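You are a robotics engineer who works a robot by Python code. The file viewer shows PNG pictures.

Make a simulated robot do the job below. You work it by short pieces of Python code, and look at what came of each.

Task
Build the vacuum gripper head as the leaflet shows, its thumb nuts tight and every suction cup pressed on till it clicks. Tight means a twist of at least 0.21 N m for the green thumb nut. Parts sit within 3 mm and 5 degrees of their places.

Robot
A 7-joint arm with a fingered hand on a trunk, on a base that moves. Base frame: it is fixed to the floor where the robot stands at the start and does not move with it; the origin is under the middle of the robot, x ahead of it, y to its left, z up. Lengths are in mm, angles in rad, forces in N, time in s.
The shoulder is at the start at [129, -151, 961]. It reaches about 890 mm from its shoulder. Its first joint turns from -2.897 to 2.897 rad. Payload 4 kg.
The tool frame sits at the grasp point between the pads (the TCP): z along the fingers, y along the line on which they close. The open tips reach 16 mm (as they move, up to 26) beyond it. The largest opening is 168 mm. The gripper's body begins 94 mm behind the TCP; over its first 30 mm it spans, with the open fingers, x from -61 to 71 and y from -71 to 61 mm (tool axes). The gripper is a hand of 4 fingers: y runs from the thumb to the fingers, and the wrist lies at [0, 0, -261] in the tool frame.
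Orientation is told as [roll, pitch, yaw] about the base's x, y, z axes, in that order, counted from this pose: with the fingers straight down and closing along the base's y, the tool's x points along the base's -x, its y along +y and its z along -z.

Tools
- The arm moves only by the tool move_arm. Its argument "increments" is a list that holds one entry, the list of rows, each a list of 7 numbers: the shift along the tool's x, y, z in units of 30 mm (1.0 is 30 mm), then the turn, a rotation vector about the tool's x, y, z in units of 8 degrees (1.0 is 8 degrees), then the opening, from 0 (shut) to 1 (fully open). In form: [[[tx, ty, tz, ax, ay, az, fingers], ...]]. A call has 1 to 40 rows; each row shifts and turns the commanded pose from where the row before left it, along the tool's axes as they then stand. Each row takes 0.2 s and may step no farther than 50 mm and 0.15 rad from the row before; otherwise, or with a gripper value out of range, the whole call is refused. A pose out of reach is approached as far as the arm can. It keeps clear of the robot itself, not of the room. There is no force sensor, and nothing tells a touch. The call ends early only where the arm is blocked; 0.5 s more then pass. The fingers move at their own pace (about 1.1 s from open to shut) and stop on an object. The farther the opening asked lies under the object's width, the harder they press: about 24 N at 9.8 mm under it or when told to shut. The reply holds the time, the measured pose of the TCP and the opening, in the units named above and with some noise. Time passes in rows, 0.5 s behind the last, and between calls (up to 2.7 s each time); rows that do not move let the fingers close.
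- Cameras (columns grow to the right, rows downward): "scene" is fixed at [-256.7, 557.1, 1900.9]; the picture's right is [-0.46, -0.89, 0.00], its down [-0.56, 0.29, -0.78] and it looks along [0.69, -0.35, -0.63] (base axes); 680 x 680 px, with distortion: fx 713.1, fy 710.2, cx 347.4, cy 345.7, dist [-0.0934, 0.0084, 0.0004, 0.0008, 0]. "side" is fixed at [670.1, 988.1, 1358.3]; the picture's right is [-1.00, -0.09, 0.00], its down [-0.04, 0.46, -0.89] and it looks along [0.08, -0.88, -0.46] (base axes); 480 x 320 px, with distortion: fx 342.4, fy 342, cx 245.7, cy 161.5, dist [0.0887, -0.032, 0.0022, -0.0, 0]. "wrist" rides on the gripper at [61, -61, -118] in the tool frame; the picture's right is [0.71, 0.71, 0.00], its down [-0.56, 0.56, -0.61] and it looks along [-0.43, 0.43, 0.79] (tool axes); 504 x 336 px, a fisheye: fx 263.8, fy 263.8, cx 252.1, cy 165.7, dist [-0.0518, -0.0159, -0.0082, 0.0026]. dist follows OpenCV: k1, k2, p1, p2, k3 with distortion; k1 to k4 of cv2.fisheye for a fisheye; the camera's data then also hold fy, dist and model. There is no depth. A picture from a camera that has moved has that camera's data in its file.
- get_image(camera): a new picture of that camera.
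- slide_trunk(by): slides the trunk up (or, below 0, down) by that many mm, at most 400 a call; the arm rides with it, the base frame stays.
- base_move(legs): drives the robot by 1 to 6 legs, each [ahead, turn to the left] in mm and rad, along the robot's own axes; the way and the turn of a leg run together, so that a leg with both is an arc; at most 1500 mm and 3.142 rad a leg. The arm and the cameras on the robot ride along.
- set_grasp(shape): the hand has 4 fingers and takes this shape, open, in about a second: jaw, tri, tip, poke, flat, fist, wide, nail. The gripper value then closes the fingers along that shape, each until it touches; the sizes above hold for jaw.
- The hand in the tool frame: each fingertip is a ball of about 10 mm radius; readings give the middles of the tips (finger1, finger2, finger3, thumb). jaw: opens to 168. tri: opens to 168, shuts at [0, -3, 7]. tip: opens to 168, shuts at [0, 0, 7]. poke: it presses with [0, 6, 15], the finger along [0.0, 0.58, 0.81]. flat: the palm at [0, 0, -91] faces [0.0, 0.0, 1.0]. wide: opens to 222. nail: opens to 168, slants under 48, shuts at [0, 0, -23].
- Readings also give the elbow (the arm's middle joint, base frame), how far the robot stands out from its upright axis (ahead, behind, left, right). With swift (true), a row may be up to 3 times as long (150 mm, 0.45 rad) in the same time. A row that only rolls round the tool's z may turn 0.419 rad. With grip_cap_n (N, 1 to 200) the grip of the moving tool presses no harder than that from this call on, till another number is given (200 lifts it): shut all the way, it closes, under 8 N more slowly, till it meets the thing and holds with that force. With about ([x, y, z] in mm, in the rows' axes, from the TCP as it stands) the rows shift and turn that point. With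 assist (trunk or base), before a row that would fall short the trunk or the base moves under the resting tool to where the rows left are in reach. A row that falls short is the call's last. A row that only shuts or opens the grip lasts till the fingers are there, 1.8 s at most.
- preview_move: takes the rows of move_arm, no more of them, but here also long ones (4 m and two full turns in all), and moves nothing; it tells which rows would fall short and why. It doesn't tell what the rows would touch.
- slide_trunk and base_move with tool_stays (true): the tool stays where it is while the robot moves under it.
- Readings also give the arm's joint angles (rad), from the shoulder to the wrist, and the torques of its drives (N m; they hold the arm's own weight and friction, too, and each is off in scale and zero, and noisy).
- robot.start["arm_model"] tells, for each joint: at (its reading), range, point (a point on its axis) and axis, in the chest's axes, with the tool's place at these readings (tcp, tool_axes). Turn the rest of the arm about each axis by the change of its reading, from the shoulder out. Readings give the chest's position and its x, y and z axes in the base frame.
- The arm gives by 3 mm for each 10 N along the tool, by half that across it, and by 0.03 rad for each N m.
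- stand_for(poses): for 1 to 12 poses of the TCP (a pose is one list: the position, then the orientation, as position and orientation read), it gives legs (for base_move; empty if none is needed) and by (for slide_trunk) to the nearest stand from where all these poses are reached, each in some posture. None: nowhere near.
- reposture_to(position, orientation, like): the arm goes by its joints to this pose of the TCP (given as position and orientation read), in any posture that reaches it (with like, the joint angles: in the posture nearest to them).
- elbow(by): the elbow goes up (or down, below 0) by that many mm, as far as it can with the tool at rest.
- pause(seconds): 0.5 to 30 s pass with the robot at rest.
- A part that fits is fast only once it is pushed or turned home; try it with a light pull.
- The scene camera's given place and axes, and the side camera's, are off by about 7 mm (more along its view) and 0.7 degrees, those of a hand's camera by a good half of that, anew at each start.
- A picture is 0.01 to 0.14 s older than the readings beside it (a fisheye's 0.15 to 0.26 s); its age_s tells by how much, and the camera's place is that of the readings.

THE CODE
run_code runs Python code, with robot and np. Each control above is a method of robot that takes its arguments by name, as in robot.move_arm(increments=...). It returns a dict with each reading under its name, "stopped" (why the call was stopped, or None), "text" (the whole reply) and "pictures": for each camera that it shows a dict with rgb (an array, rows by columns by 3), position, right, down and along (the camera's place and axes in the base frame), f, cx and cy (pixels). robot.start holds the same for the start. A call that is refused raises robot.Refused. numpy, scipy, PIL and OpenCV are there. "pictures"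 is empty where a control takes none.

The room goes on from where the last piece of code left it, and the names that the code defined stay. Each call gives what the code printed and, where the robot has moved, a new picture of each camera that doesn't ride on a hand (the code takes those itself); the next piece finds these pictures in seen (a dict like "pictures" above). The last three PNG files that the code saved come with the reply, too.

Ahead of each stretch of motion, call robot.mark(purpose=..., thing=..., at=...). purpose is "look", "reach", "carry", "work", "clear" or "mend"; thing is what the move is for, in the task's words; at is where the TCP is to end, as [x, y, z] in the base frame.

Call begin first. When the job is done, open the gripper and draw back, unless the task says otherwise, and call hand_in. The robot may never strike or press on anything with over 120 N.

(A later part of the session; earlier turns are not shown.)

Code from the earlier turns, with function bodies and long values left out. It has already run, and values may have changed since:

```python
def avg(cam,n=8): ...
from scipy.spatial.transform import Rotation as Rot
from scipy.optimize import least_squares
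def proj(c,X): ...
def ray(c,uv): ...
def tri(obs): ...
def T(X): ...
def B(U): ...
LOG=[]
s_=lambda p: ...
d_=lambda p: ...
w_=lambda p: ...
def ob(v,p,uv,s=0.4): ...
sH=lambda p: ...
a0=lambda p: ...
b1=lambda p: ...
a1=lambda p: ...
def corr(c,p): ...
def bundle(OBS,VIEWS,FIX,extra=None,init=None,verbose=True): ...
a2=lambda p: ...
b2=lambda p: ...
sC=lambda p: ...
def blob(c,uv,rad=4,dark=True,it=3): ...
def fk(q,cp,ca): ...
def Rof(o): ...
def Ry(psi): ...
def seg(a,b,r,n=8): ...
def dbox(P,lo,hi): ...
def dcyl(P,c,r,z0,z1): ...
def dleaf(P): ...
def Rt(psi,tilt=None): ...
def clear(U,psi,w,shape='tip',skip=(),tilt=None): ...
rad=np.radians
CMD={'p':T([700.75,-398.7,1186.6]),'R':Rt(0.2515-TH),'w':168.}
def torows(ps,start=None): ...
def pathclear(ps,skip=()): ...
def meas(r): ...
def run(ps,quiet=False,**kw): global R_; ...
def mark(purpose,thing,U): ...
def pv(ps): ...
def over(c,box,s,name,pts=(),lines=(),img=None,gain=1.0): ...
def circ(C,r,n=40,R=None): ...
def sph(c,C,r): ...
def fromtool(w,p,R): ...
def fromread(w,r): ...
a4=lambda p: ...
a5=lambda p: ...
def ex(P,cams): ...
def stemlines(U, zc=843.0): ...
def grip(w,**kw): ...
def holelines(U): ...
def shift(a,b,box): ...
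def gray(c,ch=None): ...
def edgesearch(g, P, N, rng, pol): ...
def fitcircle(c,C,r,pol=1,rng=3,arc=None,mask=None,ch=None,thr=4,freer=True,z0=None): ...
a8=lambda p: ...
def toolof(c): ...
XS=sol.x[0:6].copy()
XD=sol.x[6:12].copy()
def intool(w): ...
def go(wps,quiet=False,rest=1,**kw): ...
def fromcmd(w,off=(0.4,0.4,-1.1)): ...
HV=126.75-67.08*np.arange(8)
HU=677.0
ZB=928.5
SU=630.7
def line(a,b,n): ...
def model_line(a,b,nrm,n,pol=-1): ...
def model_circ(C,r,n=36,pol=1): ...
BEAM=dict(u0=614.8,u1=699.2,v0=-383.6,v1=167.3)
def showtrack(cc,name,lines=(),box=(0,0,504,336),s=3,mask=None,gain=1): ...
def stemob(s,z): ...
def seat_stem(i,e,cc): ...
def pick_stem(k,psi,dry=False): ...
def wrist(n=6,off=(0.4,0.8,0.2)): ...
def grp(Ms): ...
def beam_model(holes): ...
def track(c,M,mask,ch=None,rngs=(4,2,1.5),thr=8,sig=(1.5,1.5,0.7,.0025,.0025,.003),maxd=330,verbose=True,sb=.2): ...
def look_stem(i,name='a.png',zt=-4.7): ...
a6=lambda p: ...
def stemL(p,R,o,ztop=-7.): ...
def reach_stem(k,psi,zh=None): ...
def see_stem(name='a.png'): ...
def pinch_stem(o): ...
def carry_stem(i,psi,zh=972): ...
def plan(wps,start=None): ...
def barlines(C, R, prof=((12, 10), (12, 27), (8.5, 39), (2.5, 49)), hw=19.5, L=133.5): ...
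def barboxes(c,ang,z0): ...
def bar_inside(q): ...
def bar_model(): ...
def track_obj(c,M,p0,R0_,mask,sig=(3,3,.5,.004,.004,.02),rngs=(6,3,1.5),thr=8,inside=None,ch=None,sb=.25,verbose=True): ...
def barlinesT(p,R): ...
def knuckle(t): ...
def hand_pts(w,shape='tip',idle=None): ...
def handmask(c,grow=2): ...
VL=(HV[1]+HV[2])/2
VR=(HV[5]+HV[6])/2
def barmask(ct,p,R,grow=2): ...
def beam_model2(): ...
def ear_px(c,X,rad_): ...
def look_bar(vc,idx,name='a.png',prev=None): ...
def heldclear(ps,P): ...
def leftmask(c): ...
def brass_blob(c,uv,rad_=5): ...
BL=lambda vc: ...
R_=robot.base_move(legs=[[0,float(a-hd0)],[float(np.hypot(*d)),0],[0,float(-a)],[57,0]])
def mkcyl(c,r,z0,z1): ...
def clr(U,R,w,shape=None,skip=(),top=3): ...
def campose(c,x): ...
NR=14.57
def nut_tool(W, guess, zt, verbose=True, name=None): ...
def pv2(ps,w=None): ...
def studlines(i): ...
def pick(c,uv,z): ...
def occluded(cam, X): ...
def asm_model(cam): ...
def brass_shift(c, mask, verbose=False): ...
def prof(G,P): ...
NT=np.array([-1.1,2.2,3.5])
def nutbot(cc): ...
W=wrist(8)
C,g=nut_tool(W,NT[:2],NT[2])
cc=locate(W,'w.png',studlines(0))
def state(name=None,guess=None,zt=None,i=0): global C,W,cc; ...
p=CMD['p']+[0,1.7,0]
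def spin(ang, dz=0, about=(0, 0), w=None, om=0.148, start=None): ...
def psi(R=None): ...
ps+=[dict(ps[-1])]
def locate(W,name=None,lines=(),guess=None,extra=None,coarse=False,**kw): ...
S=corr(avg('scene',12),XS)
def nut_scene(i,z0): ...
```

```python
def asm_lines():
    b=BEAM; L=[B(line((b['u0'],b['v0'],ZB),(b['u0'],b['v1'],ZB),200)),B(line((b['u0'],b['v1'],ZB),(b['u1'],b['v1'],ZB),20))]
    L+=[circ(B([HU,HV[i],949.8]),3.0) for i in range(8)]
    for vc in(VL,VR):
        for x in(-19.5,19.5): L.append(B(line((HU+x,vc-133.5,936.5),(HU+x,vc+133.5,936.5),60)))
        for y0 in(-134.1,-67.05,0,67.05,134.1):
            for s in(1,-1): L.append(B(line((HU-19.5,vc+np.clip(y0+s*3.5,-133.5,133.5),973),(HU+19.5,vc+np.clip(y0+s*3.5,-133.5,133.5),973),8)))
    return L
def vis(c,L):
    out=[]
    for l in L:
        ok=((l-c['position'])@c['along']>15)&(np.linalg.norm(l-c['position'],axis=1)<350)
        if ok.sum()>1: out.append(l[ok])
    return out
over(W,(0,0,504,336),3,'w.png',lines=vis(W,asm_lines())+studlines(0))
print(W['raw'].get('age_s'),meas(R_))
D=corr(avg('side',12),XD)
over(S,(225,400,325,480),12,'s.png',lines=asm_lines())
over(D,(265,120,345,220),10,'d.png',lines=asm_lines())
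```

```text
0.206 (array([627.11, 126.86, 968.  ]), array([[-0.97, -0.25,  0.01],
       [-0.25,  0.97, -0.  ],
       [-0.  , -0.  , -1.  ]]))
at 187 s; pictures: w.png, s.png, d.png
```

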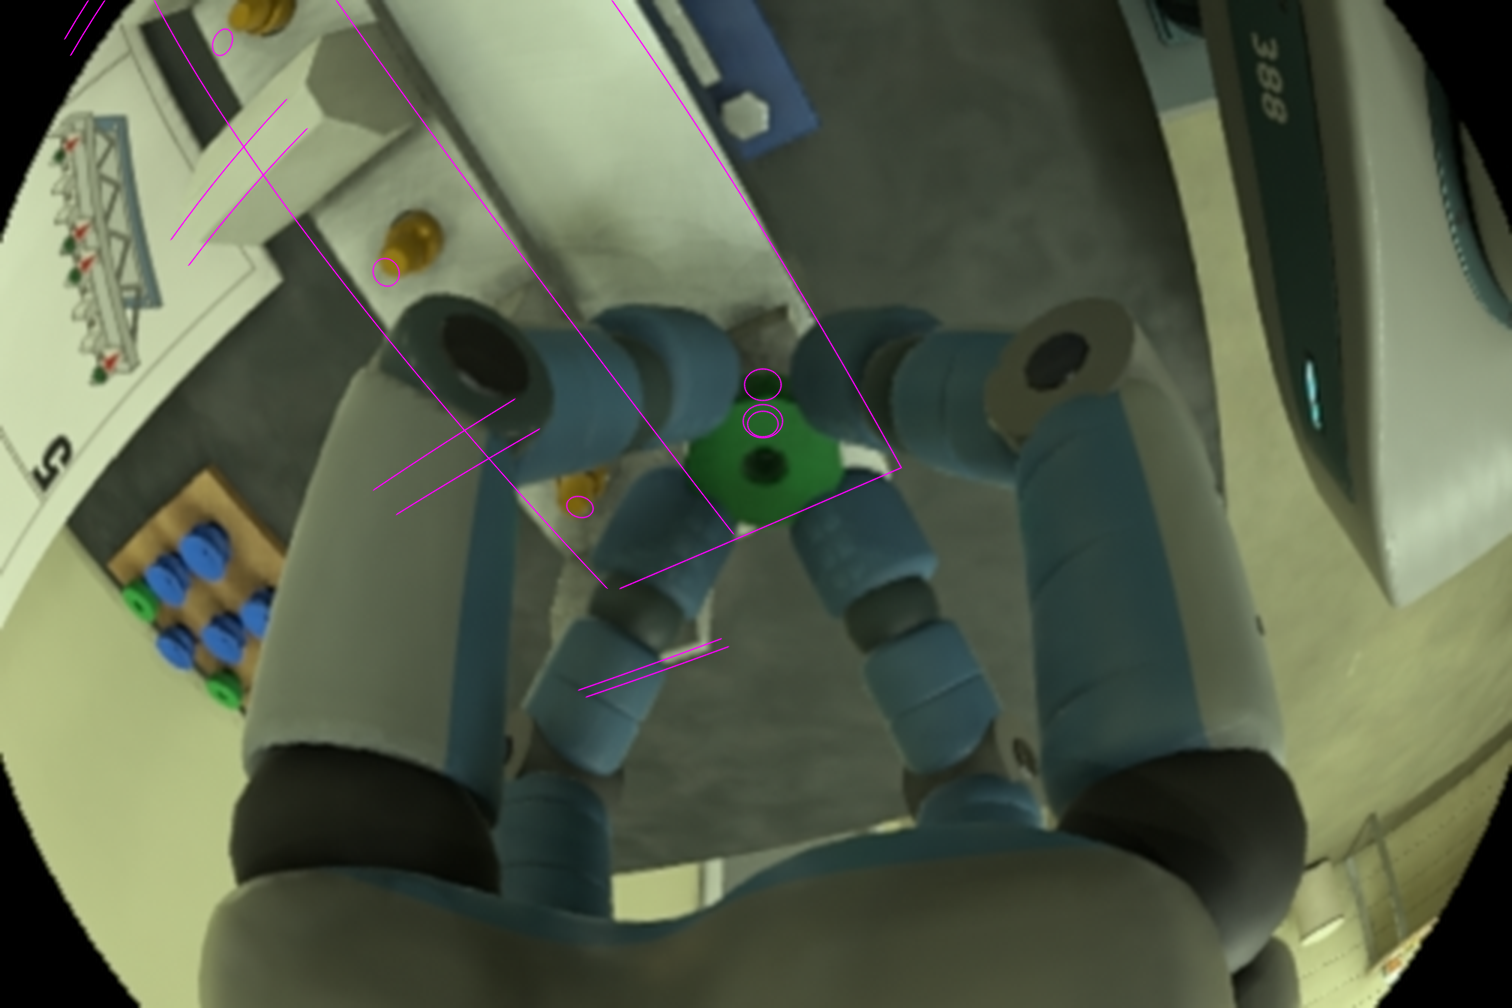

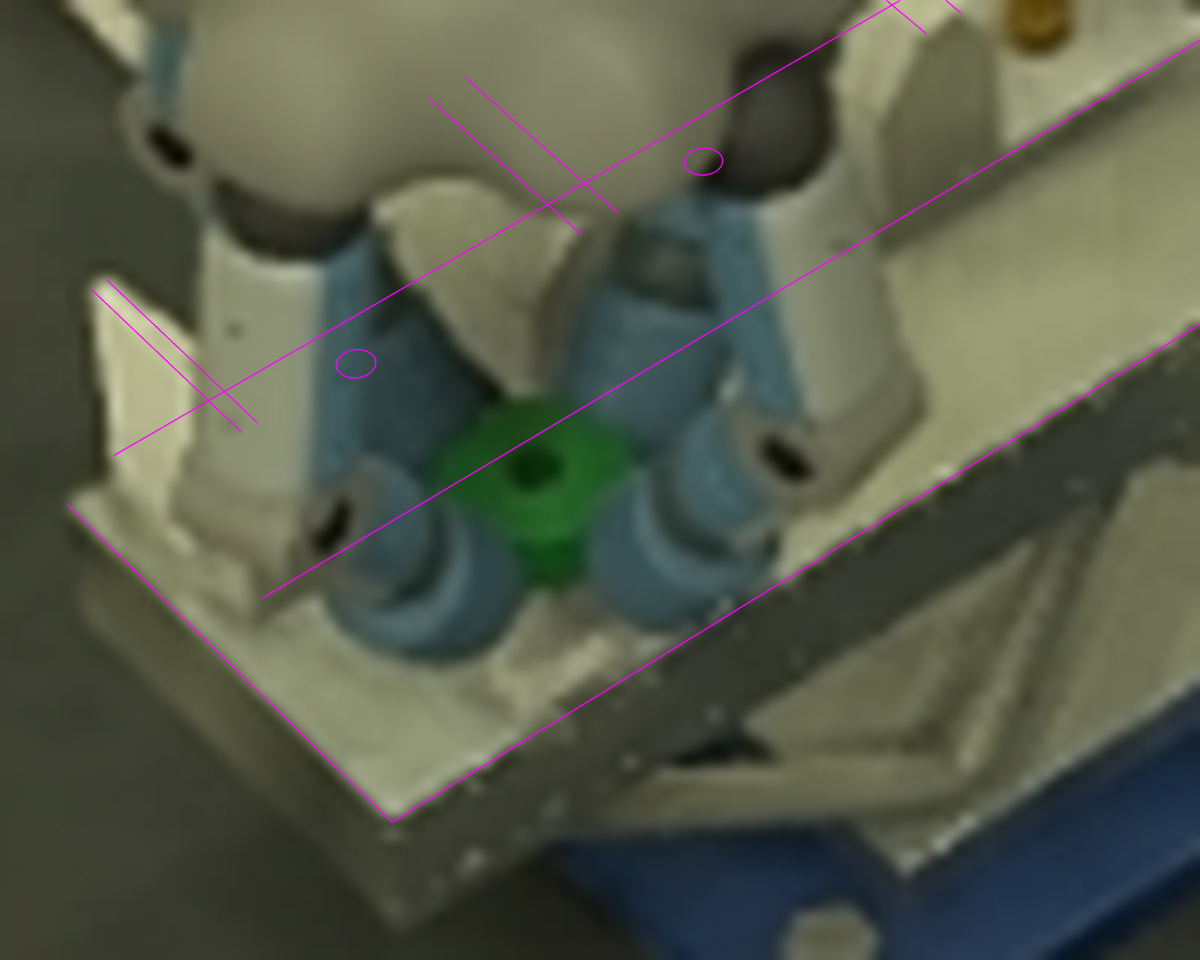

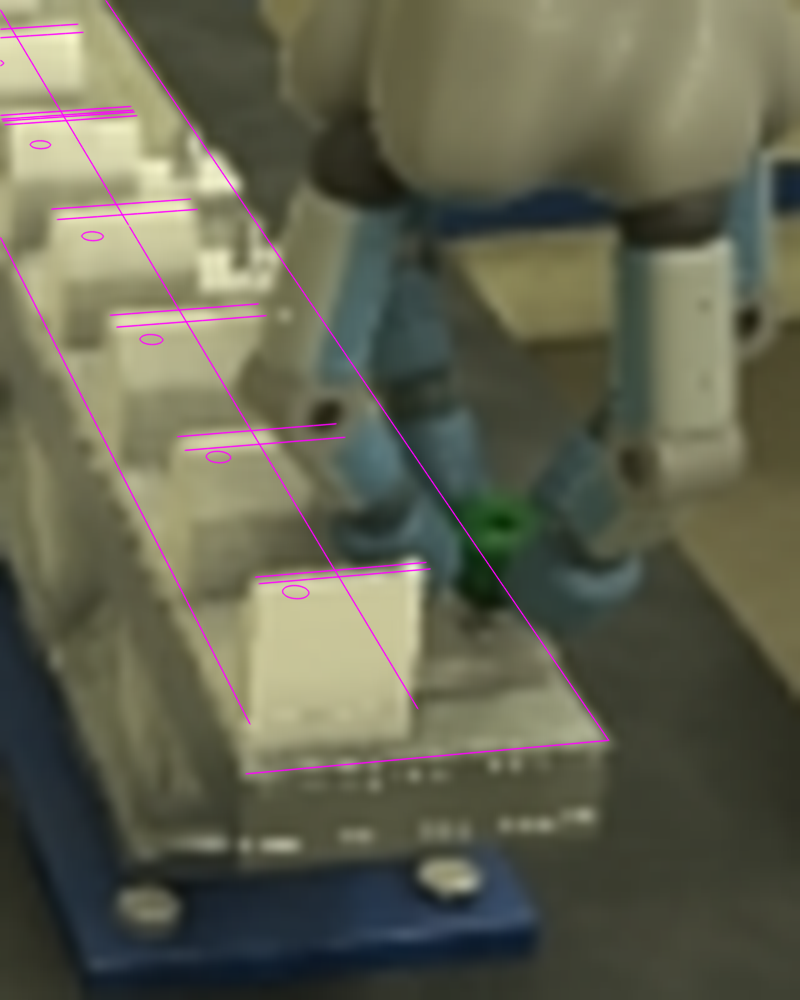

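```python
c0=campose(W,np.r_[0,0,0,0,0,0.05])
cc=track(c0,asm_model(c0),handmask(W),rngs=(4,3,2,1.5),sig=(1.5,1.5,0.7,.003,.003,.02)); showtrack(cc,'w.png',lines=vis(cc,asm_lines()))
def ontop(cc,C,i):
    uv=proj(intool(W['raw']),C)[0]; o=T(cc['position']); r=T(np.ravel(ray(cc,uv))); s=((np.array([SU,HV[i]])-o[:2])@r[:2])/(r[:2]@r[:2]); return o+s*r-[SU,HV[i],0]
print(cc['U'],ontop(cc,C,0),cc['U']+cc['RT']@C-[SU,HV[0],0])
fs=fitcircle(S,B([SU,HV[0],965]),4.1,pol=1,rng=2,ch=(0,1,0))
X=tri([(cc,proj(intool(W['raw']),C)[0]),(S,fs['uv'])]); print(T(X[0])-[SU,HV[0],0],X[1])
over(S,(250,422,290,462),24,'s.png',lines=[circ(B([SU,HV[0],965]),NR),circ(B([SU,HV[0],965]),4.1),circ(fs['C'],fs['r'])],gain=1.5)
```

```text
track n 62 med 0.05 vis-cmd [-0.48 -1.21 -0.02] rot [-2.98  0.12 60.14] sd [0.31 0.25 0.55] bias [0.01 0.   0.   0.  ]
[629.85 124.33 967.39] [ -0.29   0.14 963.11] [ -0.54  -0.36 963.88]
[ -0.41  -0.26 963.83] [array([-0.12,  0.16]), array([0.05, 0.04])]
at 187 s; pictures: w.png, s.png
```

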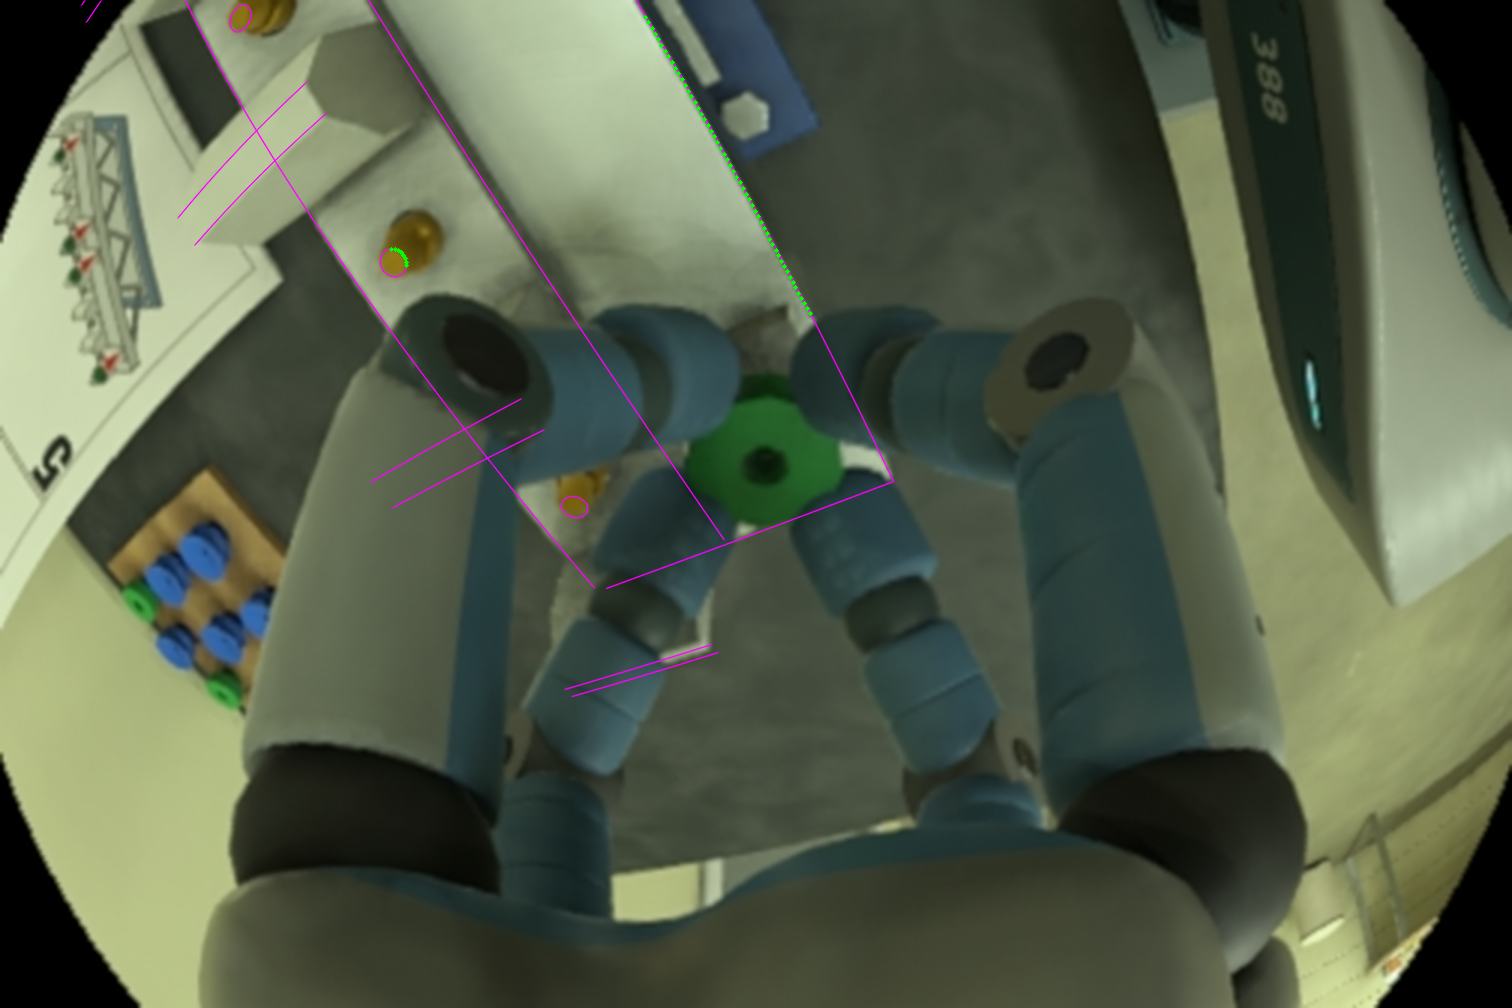

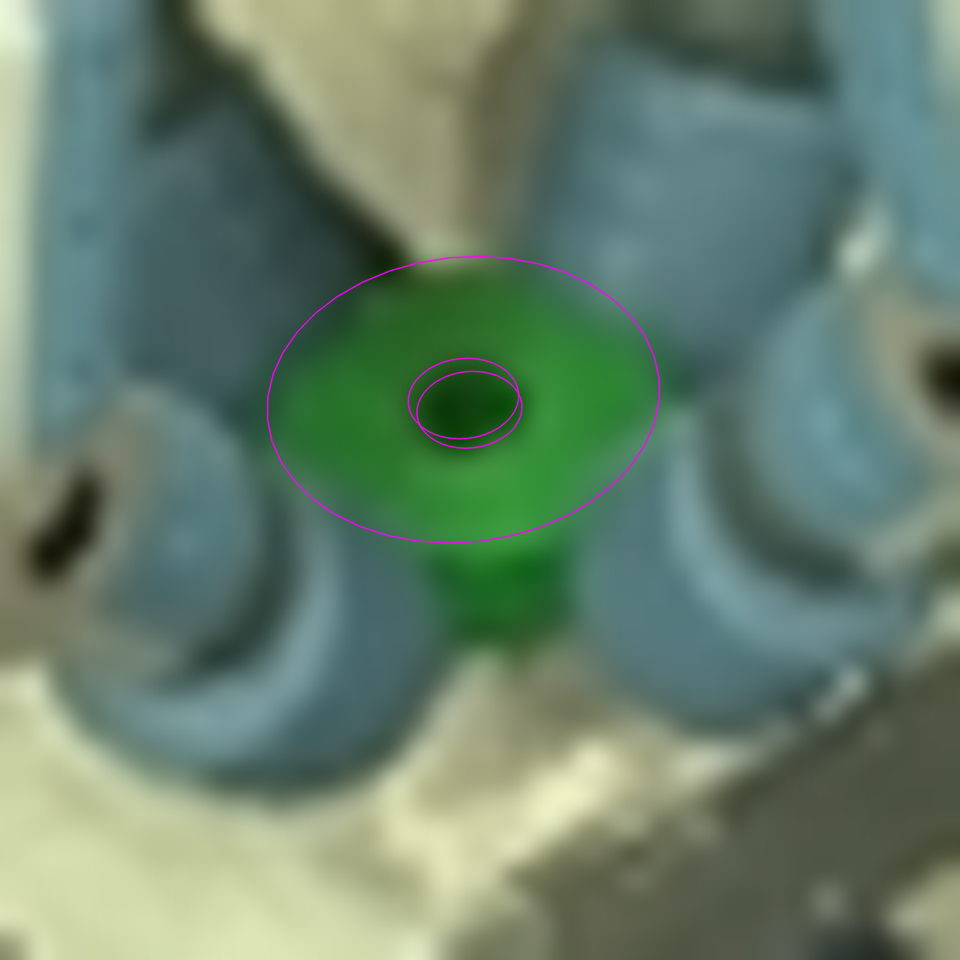

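```python
def state(name=None,i=0,rz=0,guess=None,scene=True):
    global W,cc,C
    W=wrist(8); C,g=nut_tool(W,NT[:2] if guess is None else guess,NT[2],verbose=False)
    c0=campose(W,np.r_[0,-1.,0,0,0,rz])
    cc=track(c0,asm_model(c0),handmask(W),rngs=(4,3,2,1.5),sig=(1.5,1.5,1.,.003,.003,.02))
    if name: showtrack(cc,name,lines=vis(cc,asm_lines()))
    P=ontop(cc,C,i); print('U',cc['U'],'nut in tool',C,'nut top on axis',P)
    if scene and i in(0,7):
        try: print('scene',nut_scene(i,P[2]))
        except Exception as e: print('scene: not seen')
    return P
go([dict(p=CMD['p']-[0,0,3.5],v=3)],rest=2)
state('w.png')
```

```text
t=188.1 rows=4 cmd=[630.32 125.53 963.9 ] err=[-2.18  0.13  0.4 ] rot=[-0.65 -5.35 -4.5 ] w=23.7 tips=[[19.7, 0.3, 5.4], [-0.1, 21.7, 6.3], [-21.0, -0.3, 6.4], [0.2, -20.1, 6.6]] q=[1.503, -2.065, 0.065, 2.119, 0.007, 0.951, -1.265] tq=[-0.18, -0.48, -7.62, -4.28, -0.39, 1.07, -0.03] trunk=4.0
track n 69 med 0.05 vis-cmd [-0.31 -0.41  0.11] rot [-1.61  0.09 -6.77] sd [0.29 0.49 0.51] bias [ 0.02 -0.   -0.04  0.  ]
U [630.02 125.12 964.01] nut in tool [-1.07  1.91  3.5 ] nut top on axis [ -0.31   0.18 960.99]
scene [ -0.03  -0.05 960.61]
at 188 s; pictures: scene, side, w.png
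```

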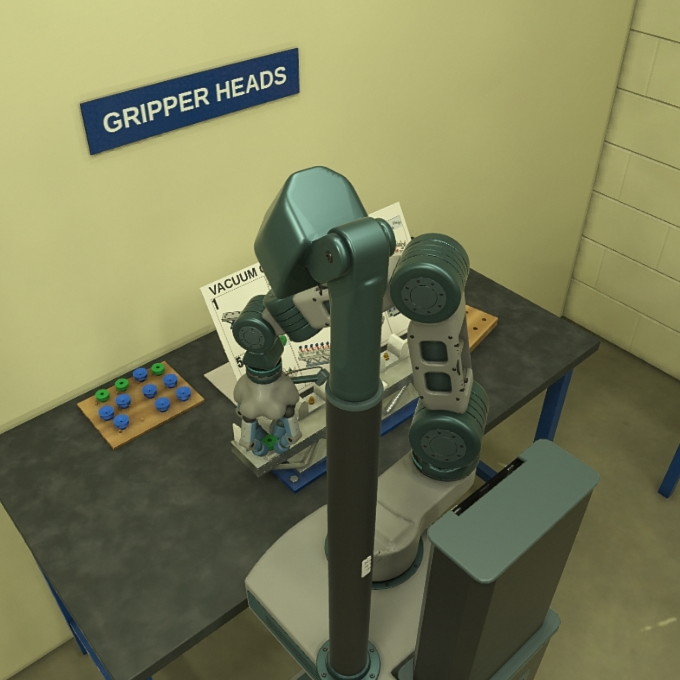

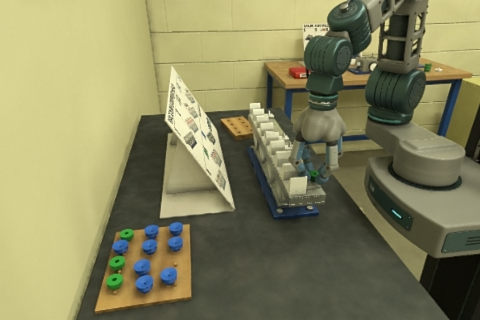

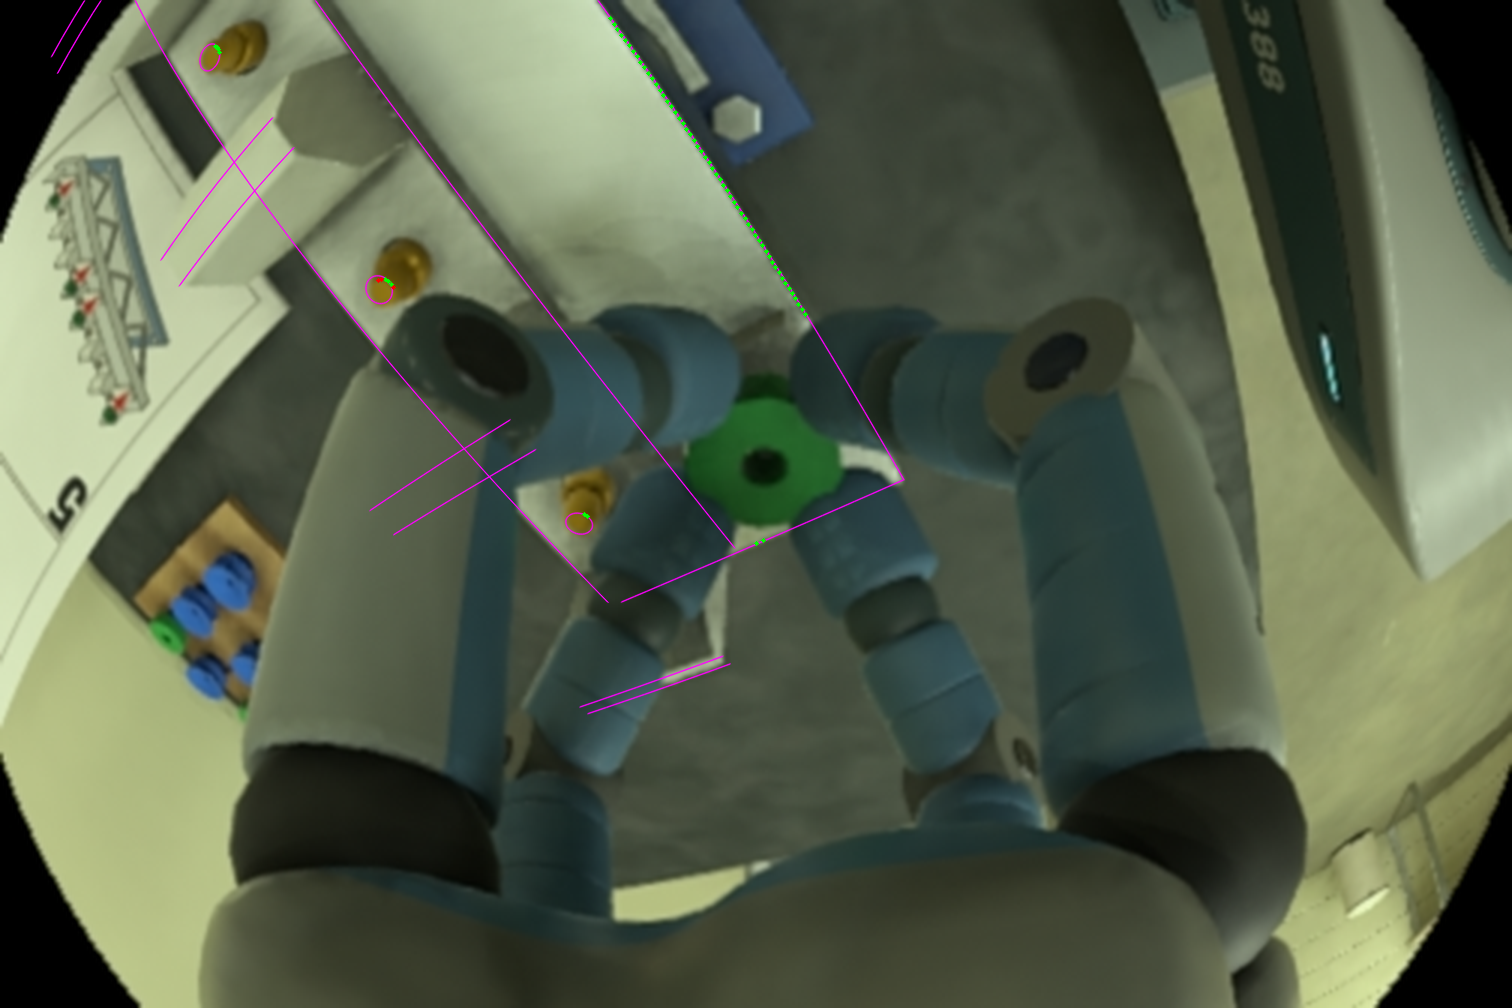

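```python
for z in (964,961,958,956):
    print(z,[(a,clr([SU-.6,HV[0]-1.6,z],Rt(rad(a)),23.2,skip=('stud0',),top=1)[0][1]) for a in range(30,-61,-15)])
go([dict(p=CMD['p']+[-.6,0.1,-4],v=3)],rest=2)
state('w.png')
```

```text
964 [(30, 1.5), (15, 5.8), (0, 8.3), (-15, 3.0), (-30, -1.1), (-45, -2.1), (-60, 1.5)]
961 [(30, 0.2), (15, 5.0), (0, 6.9), (-15, 2.1), (-30, -2.3), (-45, -4.2), (-60, 0.2)]
958 [(30, -1.1), (15, 3.9), (0, 3.9), (-15, 1.2), (-30, -3.6), (-45, -6.3), (-60, -1.1)]
956 [(30, -1.7), (15, 1.9), (0, 1.9), (-15, 0.7), (-30, -4.3), (-45, -7.0), (-60, -1.7)]
t=189.0 rows=4 cmd=[629.72 125.63 959.9 ] err=[-1.48  0.01  2.7 ] rot=[ 0.11 -8.25 -7.51] w=24.3 tips=[[19.7, 0.3, 5.4], [-0.1, 21.7, 6.3], [-21.0, -0.3, 6.4], [0.2, -20.1, 6.6]] q=[1.503, -2.065, 0.068, 2.122, 0.007, 0.944, -1.265] tq=[-0.37, -0.36, -5.77, -2.7, -0.36, 1.32, 0.0] trunk=4.0
track n 65 med 0.04 vis-cmd [ 0.9  -1.14  1.11] rot [-3.03 -0.21 -5.81] sd [0.31 0.36 0.62] bias [-0.07  0.   -0.01  0.  ]
U [630.62 124.49 961.02] nut in tool [-1.74  2.12  3.5 ] nut top on axis [  0.71  -0.41 958.5 ]
scene [  0.29   0.44 960.04]
at 189 s; pictures: scene, side, w.png
```

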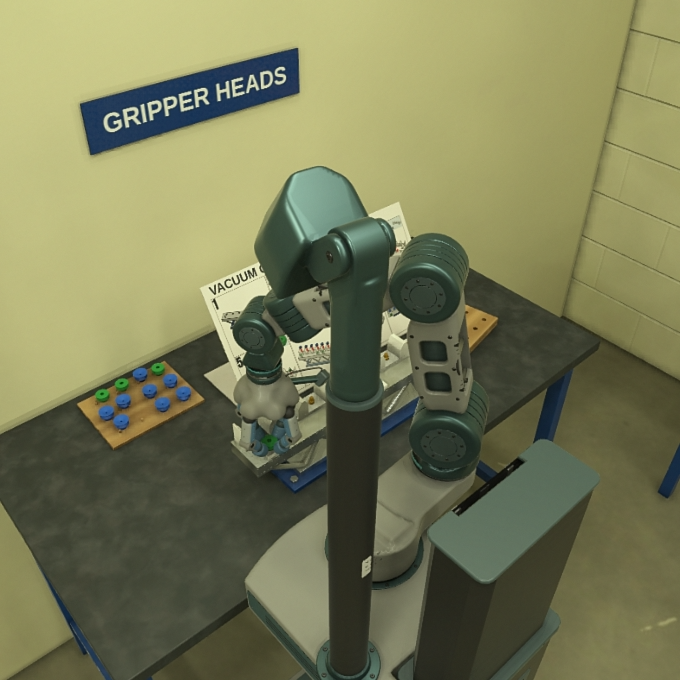

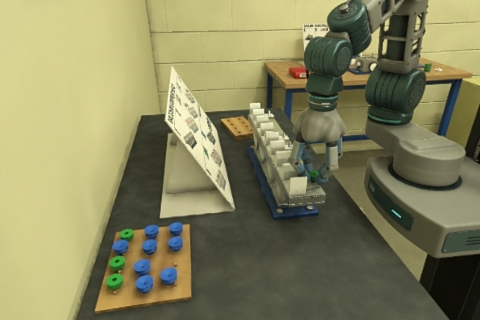

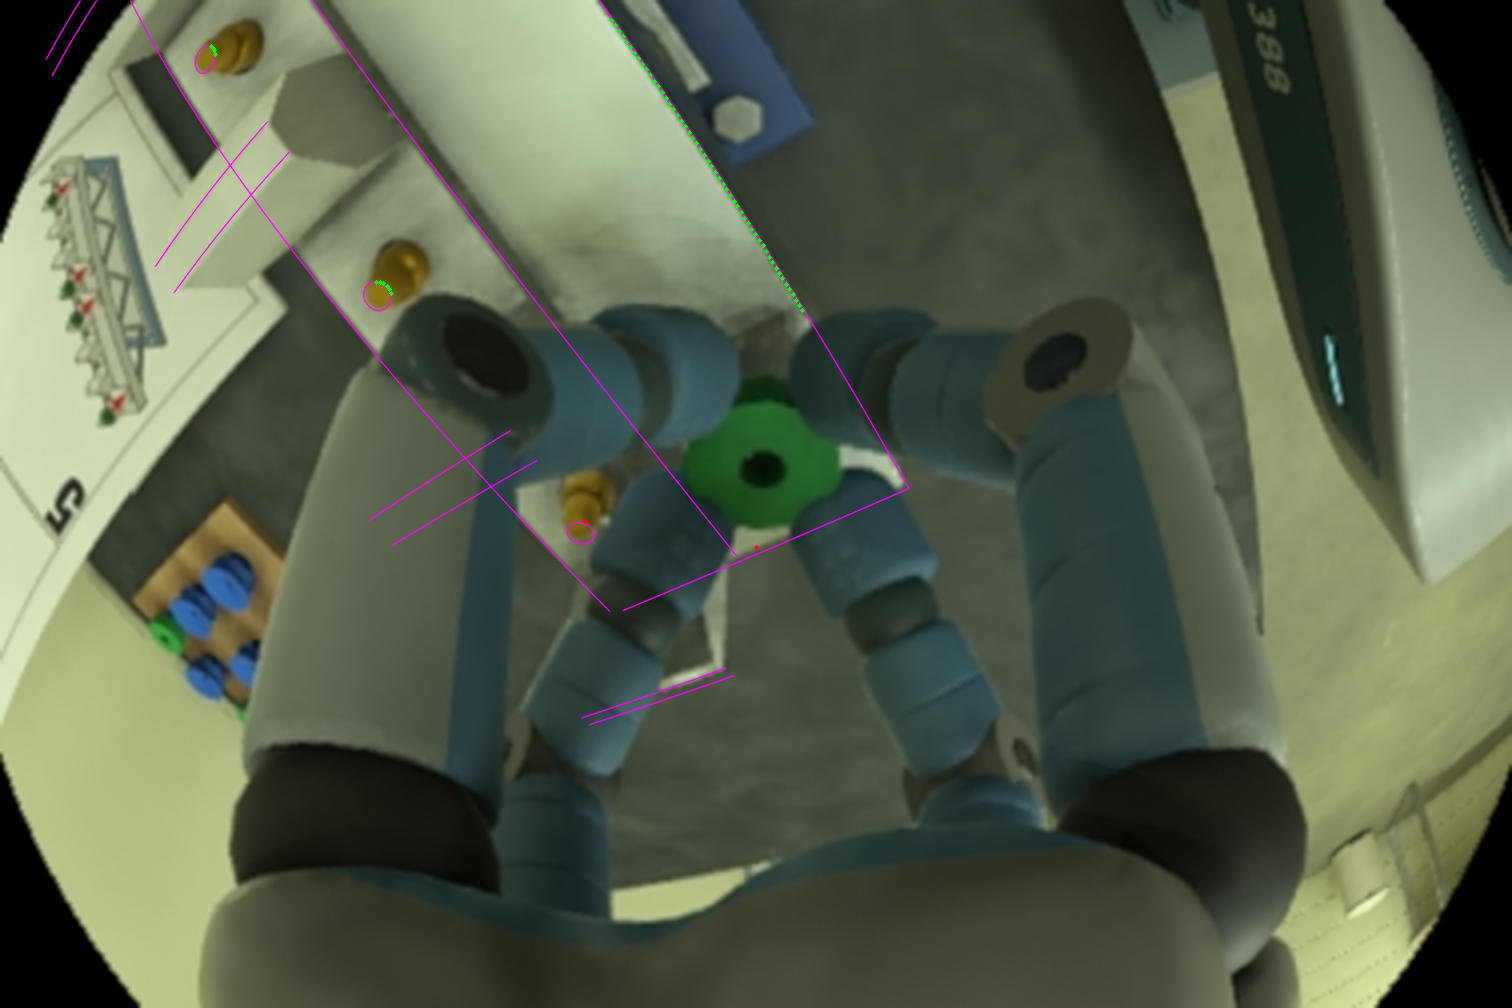

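```python
print([k for k in R_.keys()]); print([k for k in robot.get_image(camera='wrist').keys()])
Q=np.array([r['joint angles'] for r in LOG if 'joint angles' in r]); TQ=np.array([r['joint torques'] for r in LOG if 'joint angles' in r]); print(len(Q))
def feat(q):
    q=np.atleast_2d(q); a=q[:,2]; b=a+q[:,3]; c=b+q[:,5]
    return np.c_[np.sin(a),np.cos(a),np.sin(b),np.cos(b),np.sin(c),np.ones(len(q))]
GF={}
for j,cols in ((2,[0,1,2,3,5]),(3,[2,3,5])):
    A=feat(Q[:-4])[:,cols]; s=least_squares(lambda x:A@x-TQ[:-4,j],np.zeros(len(cols)),loss='soft_l1',f_scale=.2); GF[j]=(cols,s.x); print(j,s.x,np.median(np.abs(s.fun)))
print(np.median(TQ,0),np.median(np.abs(TQ-np.median(TQ,0)),0))
for z in (976,972,968,964,960):
    print(z,[min(clr([SU,HV[0],z],Rt(rad(a)),w,skip=('stud0',),top=1)[0][1] for a in range(0,90,5)) for w in (6,8,10,16)])
print([(a,clr([SU,HV[0]-1.6,961.5],Rt(rad(a)),33,skip=('stud0',),top=1)[0]) for a in (10,5,0,-5,-10)])
```

```text
['stopped', 'text', 'clock', 'position', 'orientation', 'width', 'shape', 'fingertips', 'joint angles', 'joint torques', 'elbow', "joints allow a turn about the tool's z of", 'trunk travel left (down, up)', 'robot x, y, heading', 'stands out', 'chest position', 'chest axes', 'pictures']
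['stopped', 'text', 'taken', 'pictures']
80
2 [-13.22  -2.72  -7.69   1.08   1.7 ] 0.1824593399004808
3 [-7.28  1.03  0.21] 0.20453141206739245
[-0.33  0.07 -8.77 -6.2  -0.07 -0.04 -0.01] [0.16 0.17 2.46 0.61 0.04 0.04 0.01]
976 [9.9, 9.1, 8.2, 5.6]
972 [8.5, 7.7, 6.8, 4.1]
968 [5.9, 5.4, 4.9, 2.7]
964 [3.3, 2.7, 2.1, 0.4]
960 [1.6, 0.8, 0.0, -2.2]
[(10, ('p0', 4.6)), (5, ('p0', 4.0)), (0, ('p0', 4.0)), (-5, ('p0', 4.4)), (-10, ('barL', 2.8))]
at 189 s; pictures: none, as the robot has not moved
```

```python
def force(r=None,verbose=True):
    r=r or R_; q=np.array(r['joint angles']); t=np.array(r['joint torques'],float)-[-.33,.07,0,0,-.07,-.04,-.01]
    for j,(cols,x) in GF.items(): t[j]-=(feat(q)[:,cols]@x)[0]
    p0,R0=fk(q,r['chest position'],r['chest axes']); J=np.zeros((6,7))
    for j in range(7):
        dq=q.copy(); dq[j]+=1e-4; p,R=fk(dq,r['chest position'],r['chest axes']); J[:3,j]=(p-p0)/1e-4/1000; J[3:,j]=Rot.from_matrix(R@R0.T).as_rotvec()/1e-4
    w=1/np.array([.3,.3,.3,.3,.08,.08,.03]); A=J[[0,1,2,5]].T
    x=np.linalg.lstsq(A*w[:,None],t*w,rcond=None)[0]; F=T(x[:3])
    if verbose: print('hand exerts F',F.round(1),'Mz',round(x[3],3),'j7',r['joint torques'][6])
    return F,x[3]
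for r in LOG[-7:]: force(r)
ps=spin(rad(20),dz=0.1,about=(-1.4,2.0),om=.12); ps+=[dict(ps[-1]),dict(ps[-1])]
run(ps); force(); print(R_["joints allow a turn about the tool's z of"])
state('w.png')
```

```text
hand exerts F [-0.3 -0.1  0.3] Mz -0.012 j7 0.0
hand exerts F [-0.3 -0.2  0.1] Mz -0.04 j7 0.03
hand exerts F [ 0.  -0.3  1.3] Mz -0.04 j7 0.03
hand exerts F [ 0.4  0.6 -0.9] Mz 0.009 j7 -0.02
hand exerts F [-3.9 -0.1 -0.2] Mz -0.021 j7 0.01
hand exerts F [-4.3 -1.  -1.8] Mz 0.02 j7 -0.03
hand exerts F [-5.  -1.5 -7.1] Mz -0.009 j7 0.0
t=190.1 rows=5 cmd=[628.99 126.06 959.8 ] err=[-0.99 -0.15  2.6 ] rot=[ 0.63 -4.07 -9.43] w=24.0 tips=[[19.7, 0.3, 5.4], [-0.1, 21.7, 6.3], [-22.0, -0.2, 5.7], [0.2, -20.1, 6.6]] q=[1.522, -2.077, 0.08, 2.108, 0.002, 0.949, -0.916] tq=[-0.4, -0.9, -5.59, -2.42, -1.03, 1.36, 0.07] trunk=4.0
hand exerts F [-6.8  0.9 -7.9] Mz -0.08 j7 0.07
[4.014, -2.094]
track n 97 med 0.06 vis-cmd [ 1.74  2.88 -0.94] rot [-0.99  0.45 -3.62] sd [0.38 0.6  0.77] bias [0.05 0.   0.   0.  ]
U [630.73 128.94 958.86] nut in tool [-1.85  2.16  3.5 ] nut top on axis [ -1.19   1.41 961.19]
scene [  0.24   0.38 960.02]
at 190 s; pictures: scene, side, w.png
```

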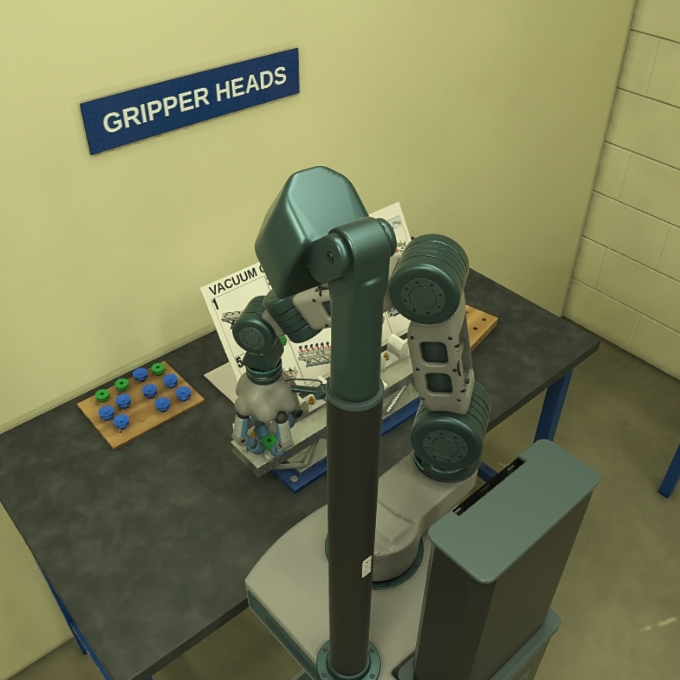

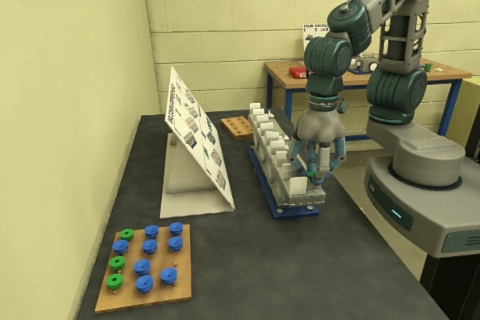

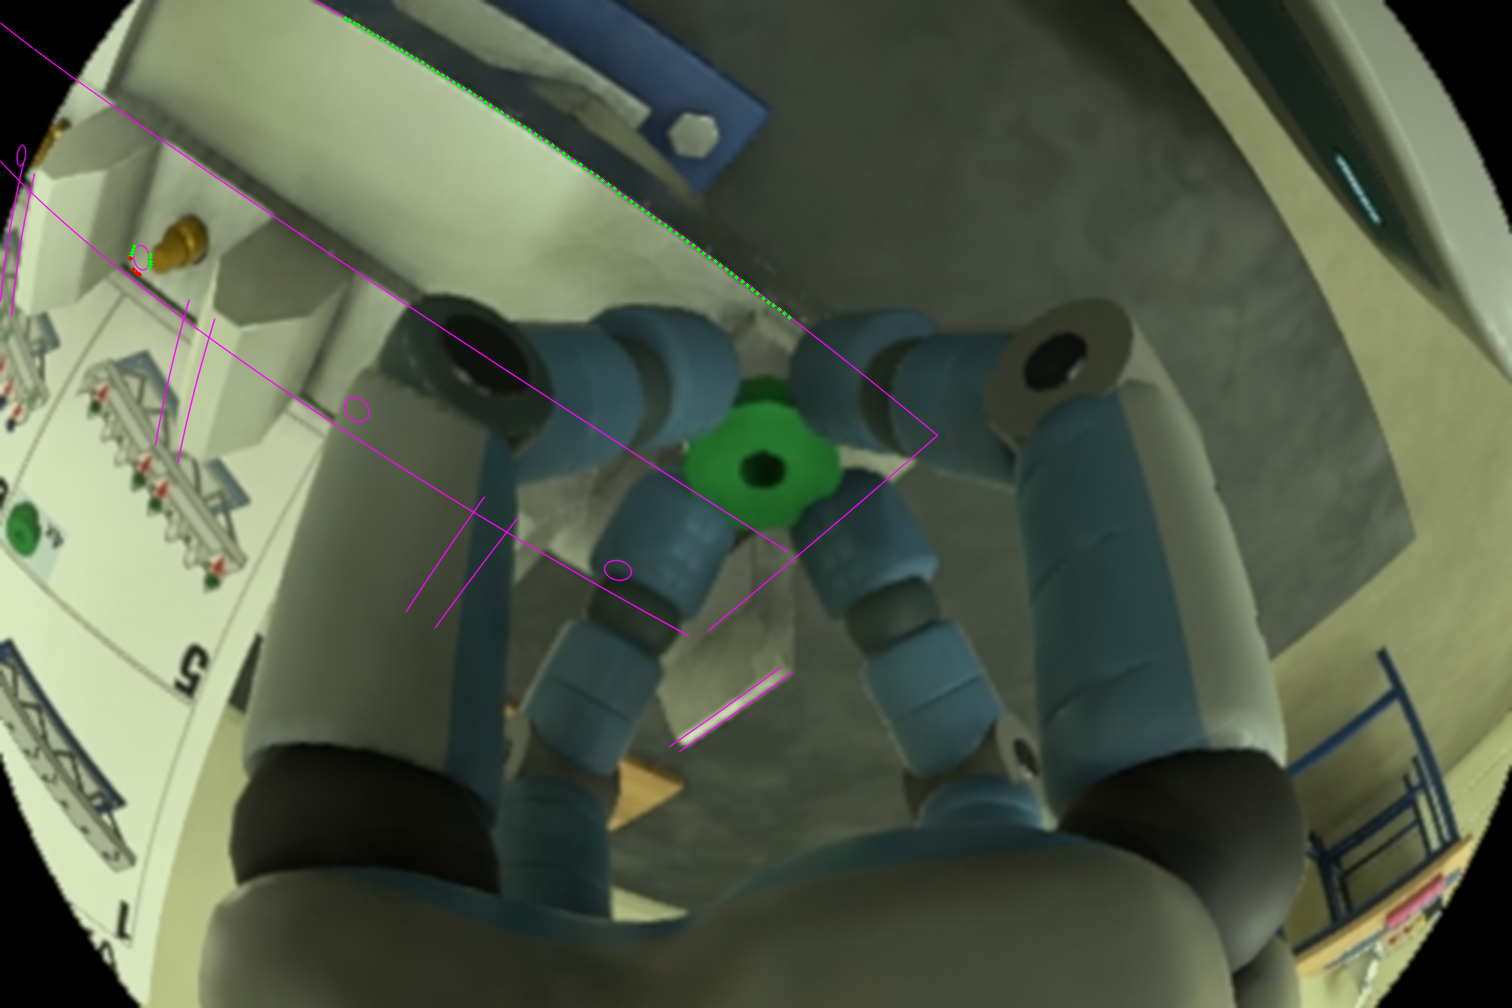

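```python
run([dict(p=np.array([630.8,127.0,962.5]),R=CMD['R'],w=37),dict(p=np.array([631.8,127.8,966]),R=CMD['R'],w=37),dict(p=np.array([631.8,127.8,974]),R=CMD['R'],w=37),dict(p=np.array([631.8,127.8,978]),R=CMD['R'],w=37),dict(p=np.array([631.8,127.8,978]),R=CMD['R'],w=37)])
force()
W=wrist(8); C,g=nut_tool(W,(0,0),978.2-959.9,name='w0.png'); print('nut rel. tool (table axes)',CMD['R']@C)
print('scene',nut_scene(0,960))
c0=campose(W,np.r_[-1,-1.5,0,0,0,0]); cc=track(c0,asm_model(c0),handmask(W),rngs=(3,2,1.5),sig=(1.5,1.5,.4,.003,.003,.01)); showtrack(cc,'w.png',lines=vis(cc,asm_lines()))
```

```text
t=191.4 rows=5 cmd=[631.8 127.8 978. ] err=[-3.17  0.12  0.9 ] rot=[ 1.26  2.9  -2.44] w=38.0 tips=[[28.0, 0.1, 6.2], [0.1, 27.8, 5.8], [-28.7, -0.2, 6.1], [0.1, -28.4, 7.5]] q=[1.506, -2.065, 0.052, 2.08, -0.003, 1.009, -0.915] tq=[-0.31, 0.42, -8.22, -6.56, -0.11, 0.03, -0.04] trunk=4.0
hand exerts F [-0.1 -0.2 -0.9] Mz 0.031 j7 -0.04
hole [-1.75 -0.2  18.3 ] 4.15 72 rim (array([-1.81, -0.38, 18.3 ]), np.float64(14.61), 34)
nut rel. tool (table axes) [  1.72  -0.36 -18.3 ]
scene [  0.22   0.33 960.09]
track n 99 med 0.05 vis-cmd [-2.52 -0.52  0.01] rot [-1.53  0.68 -3.63] sd [0.32 0.49 0.35] bias [ 0.04 -0.    0.    0.  ]
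at 191 s; pictures: scene, side, w0.png, w.png
```

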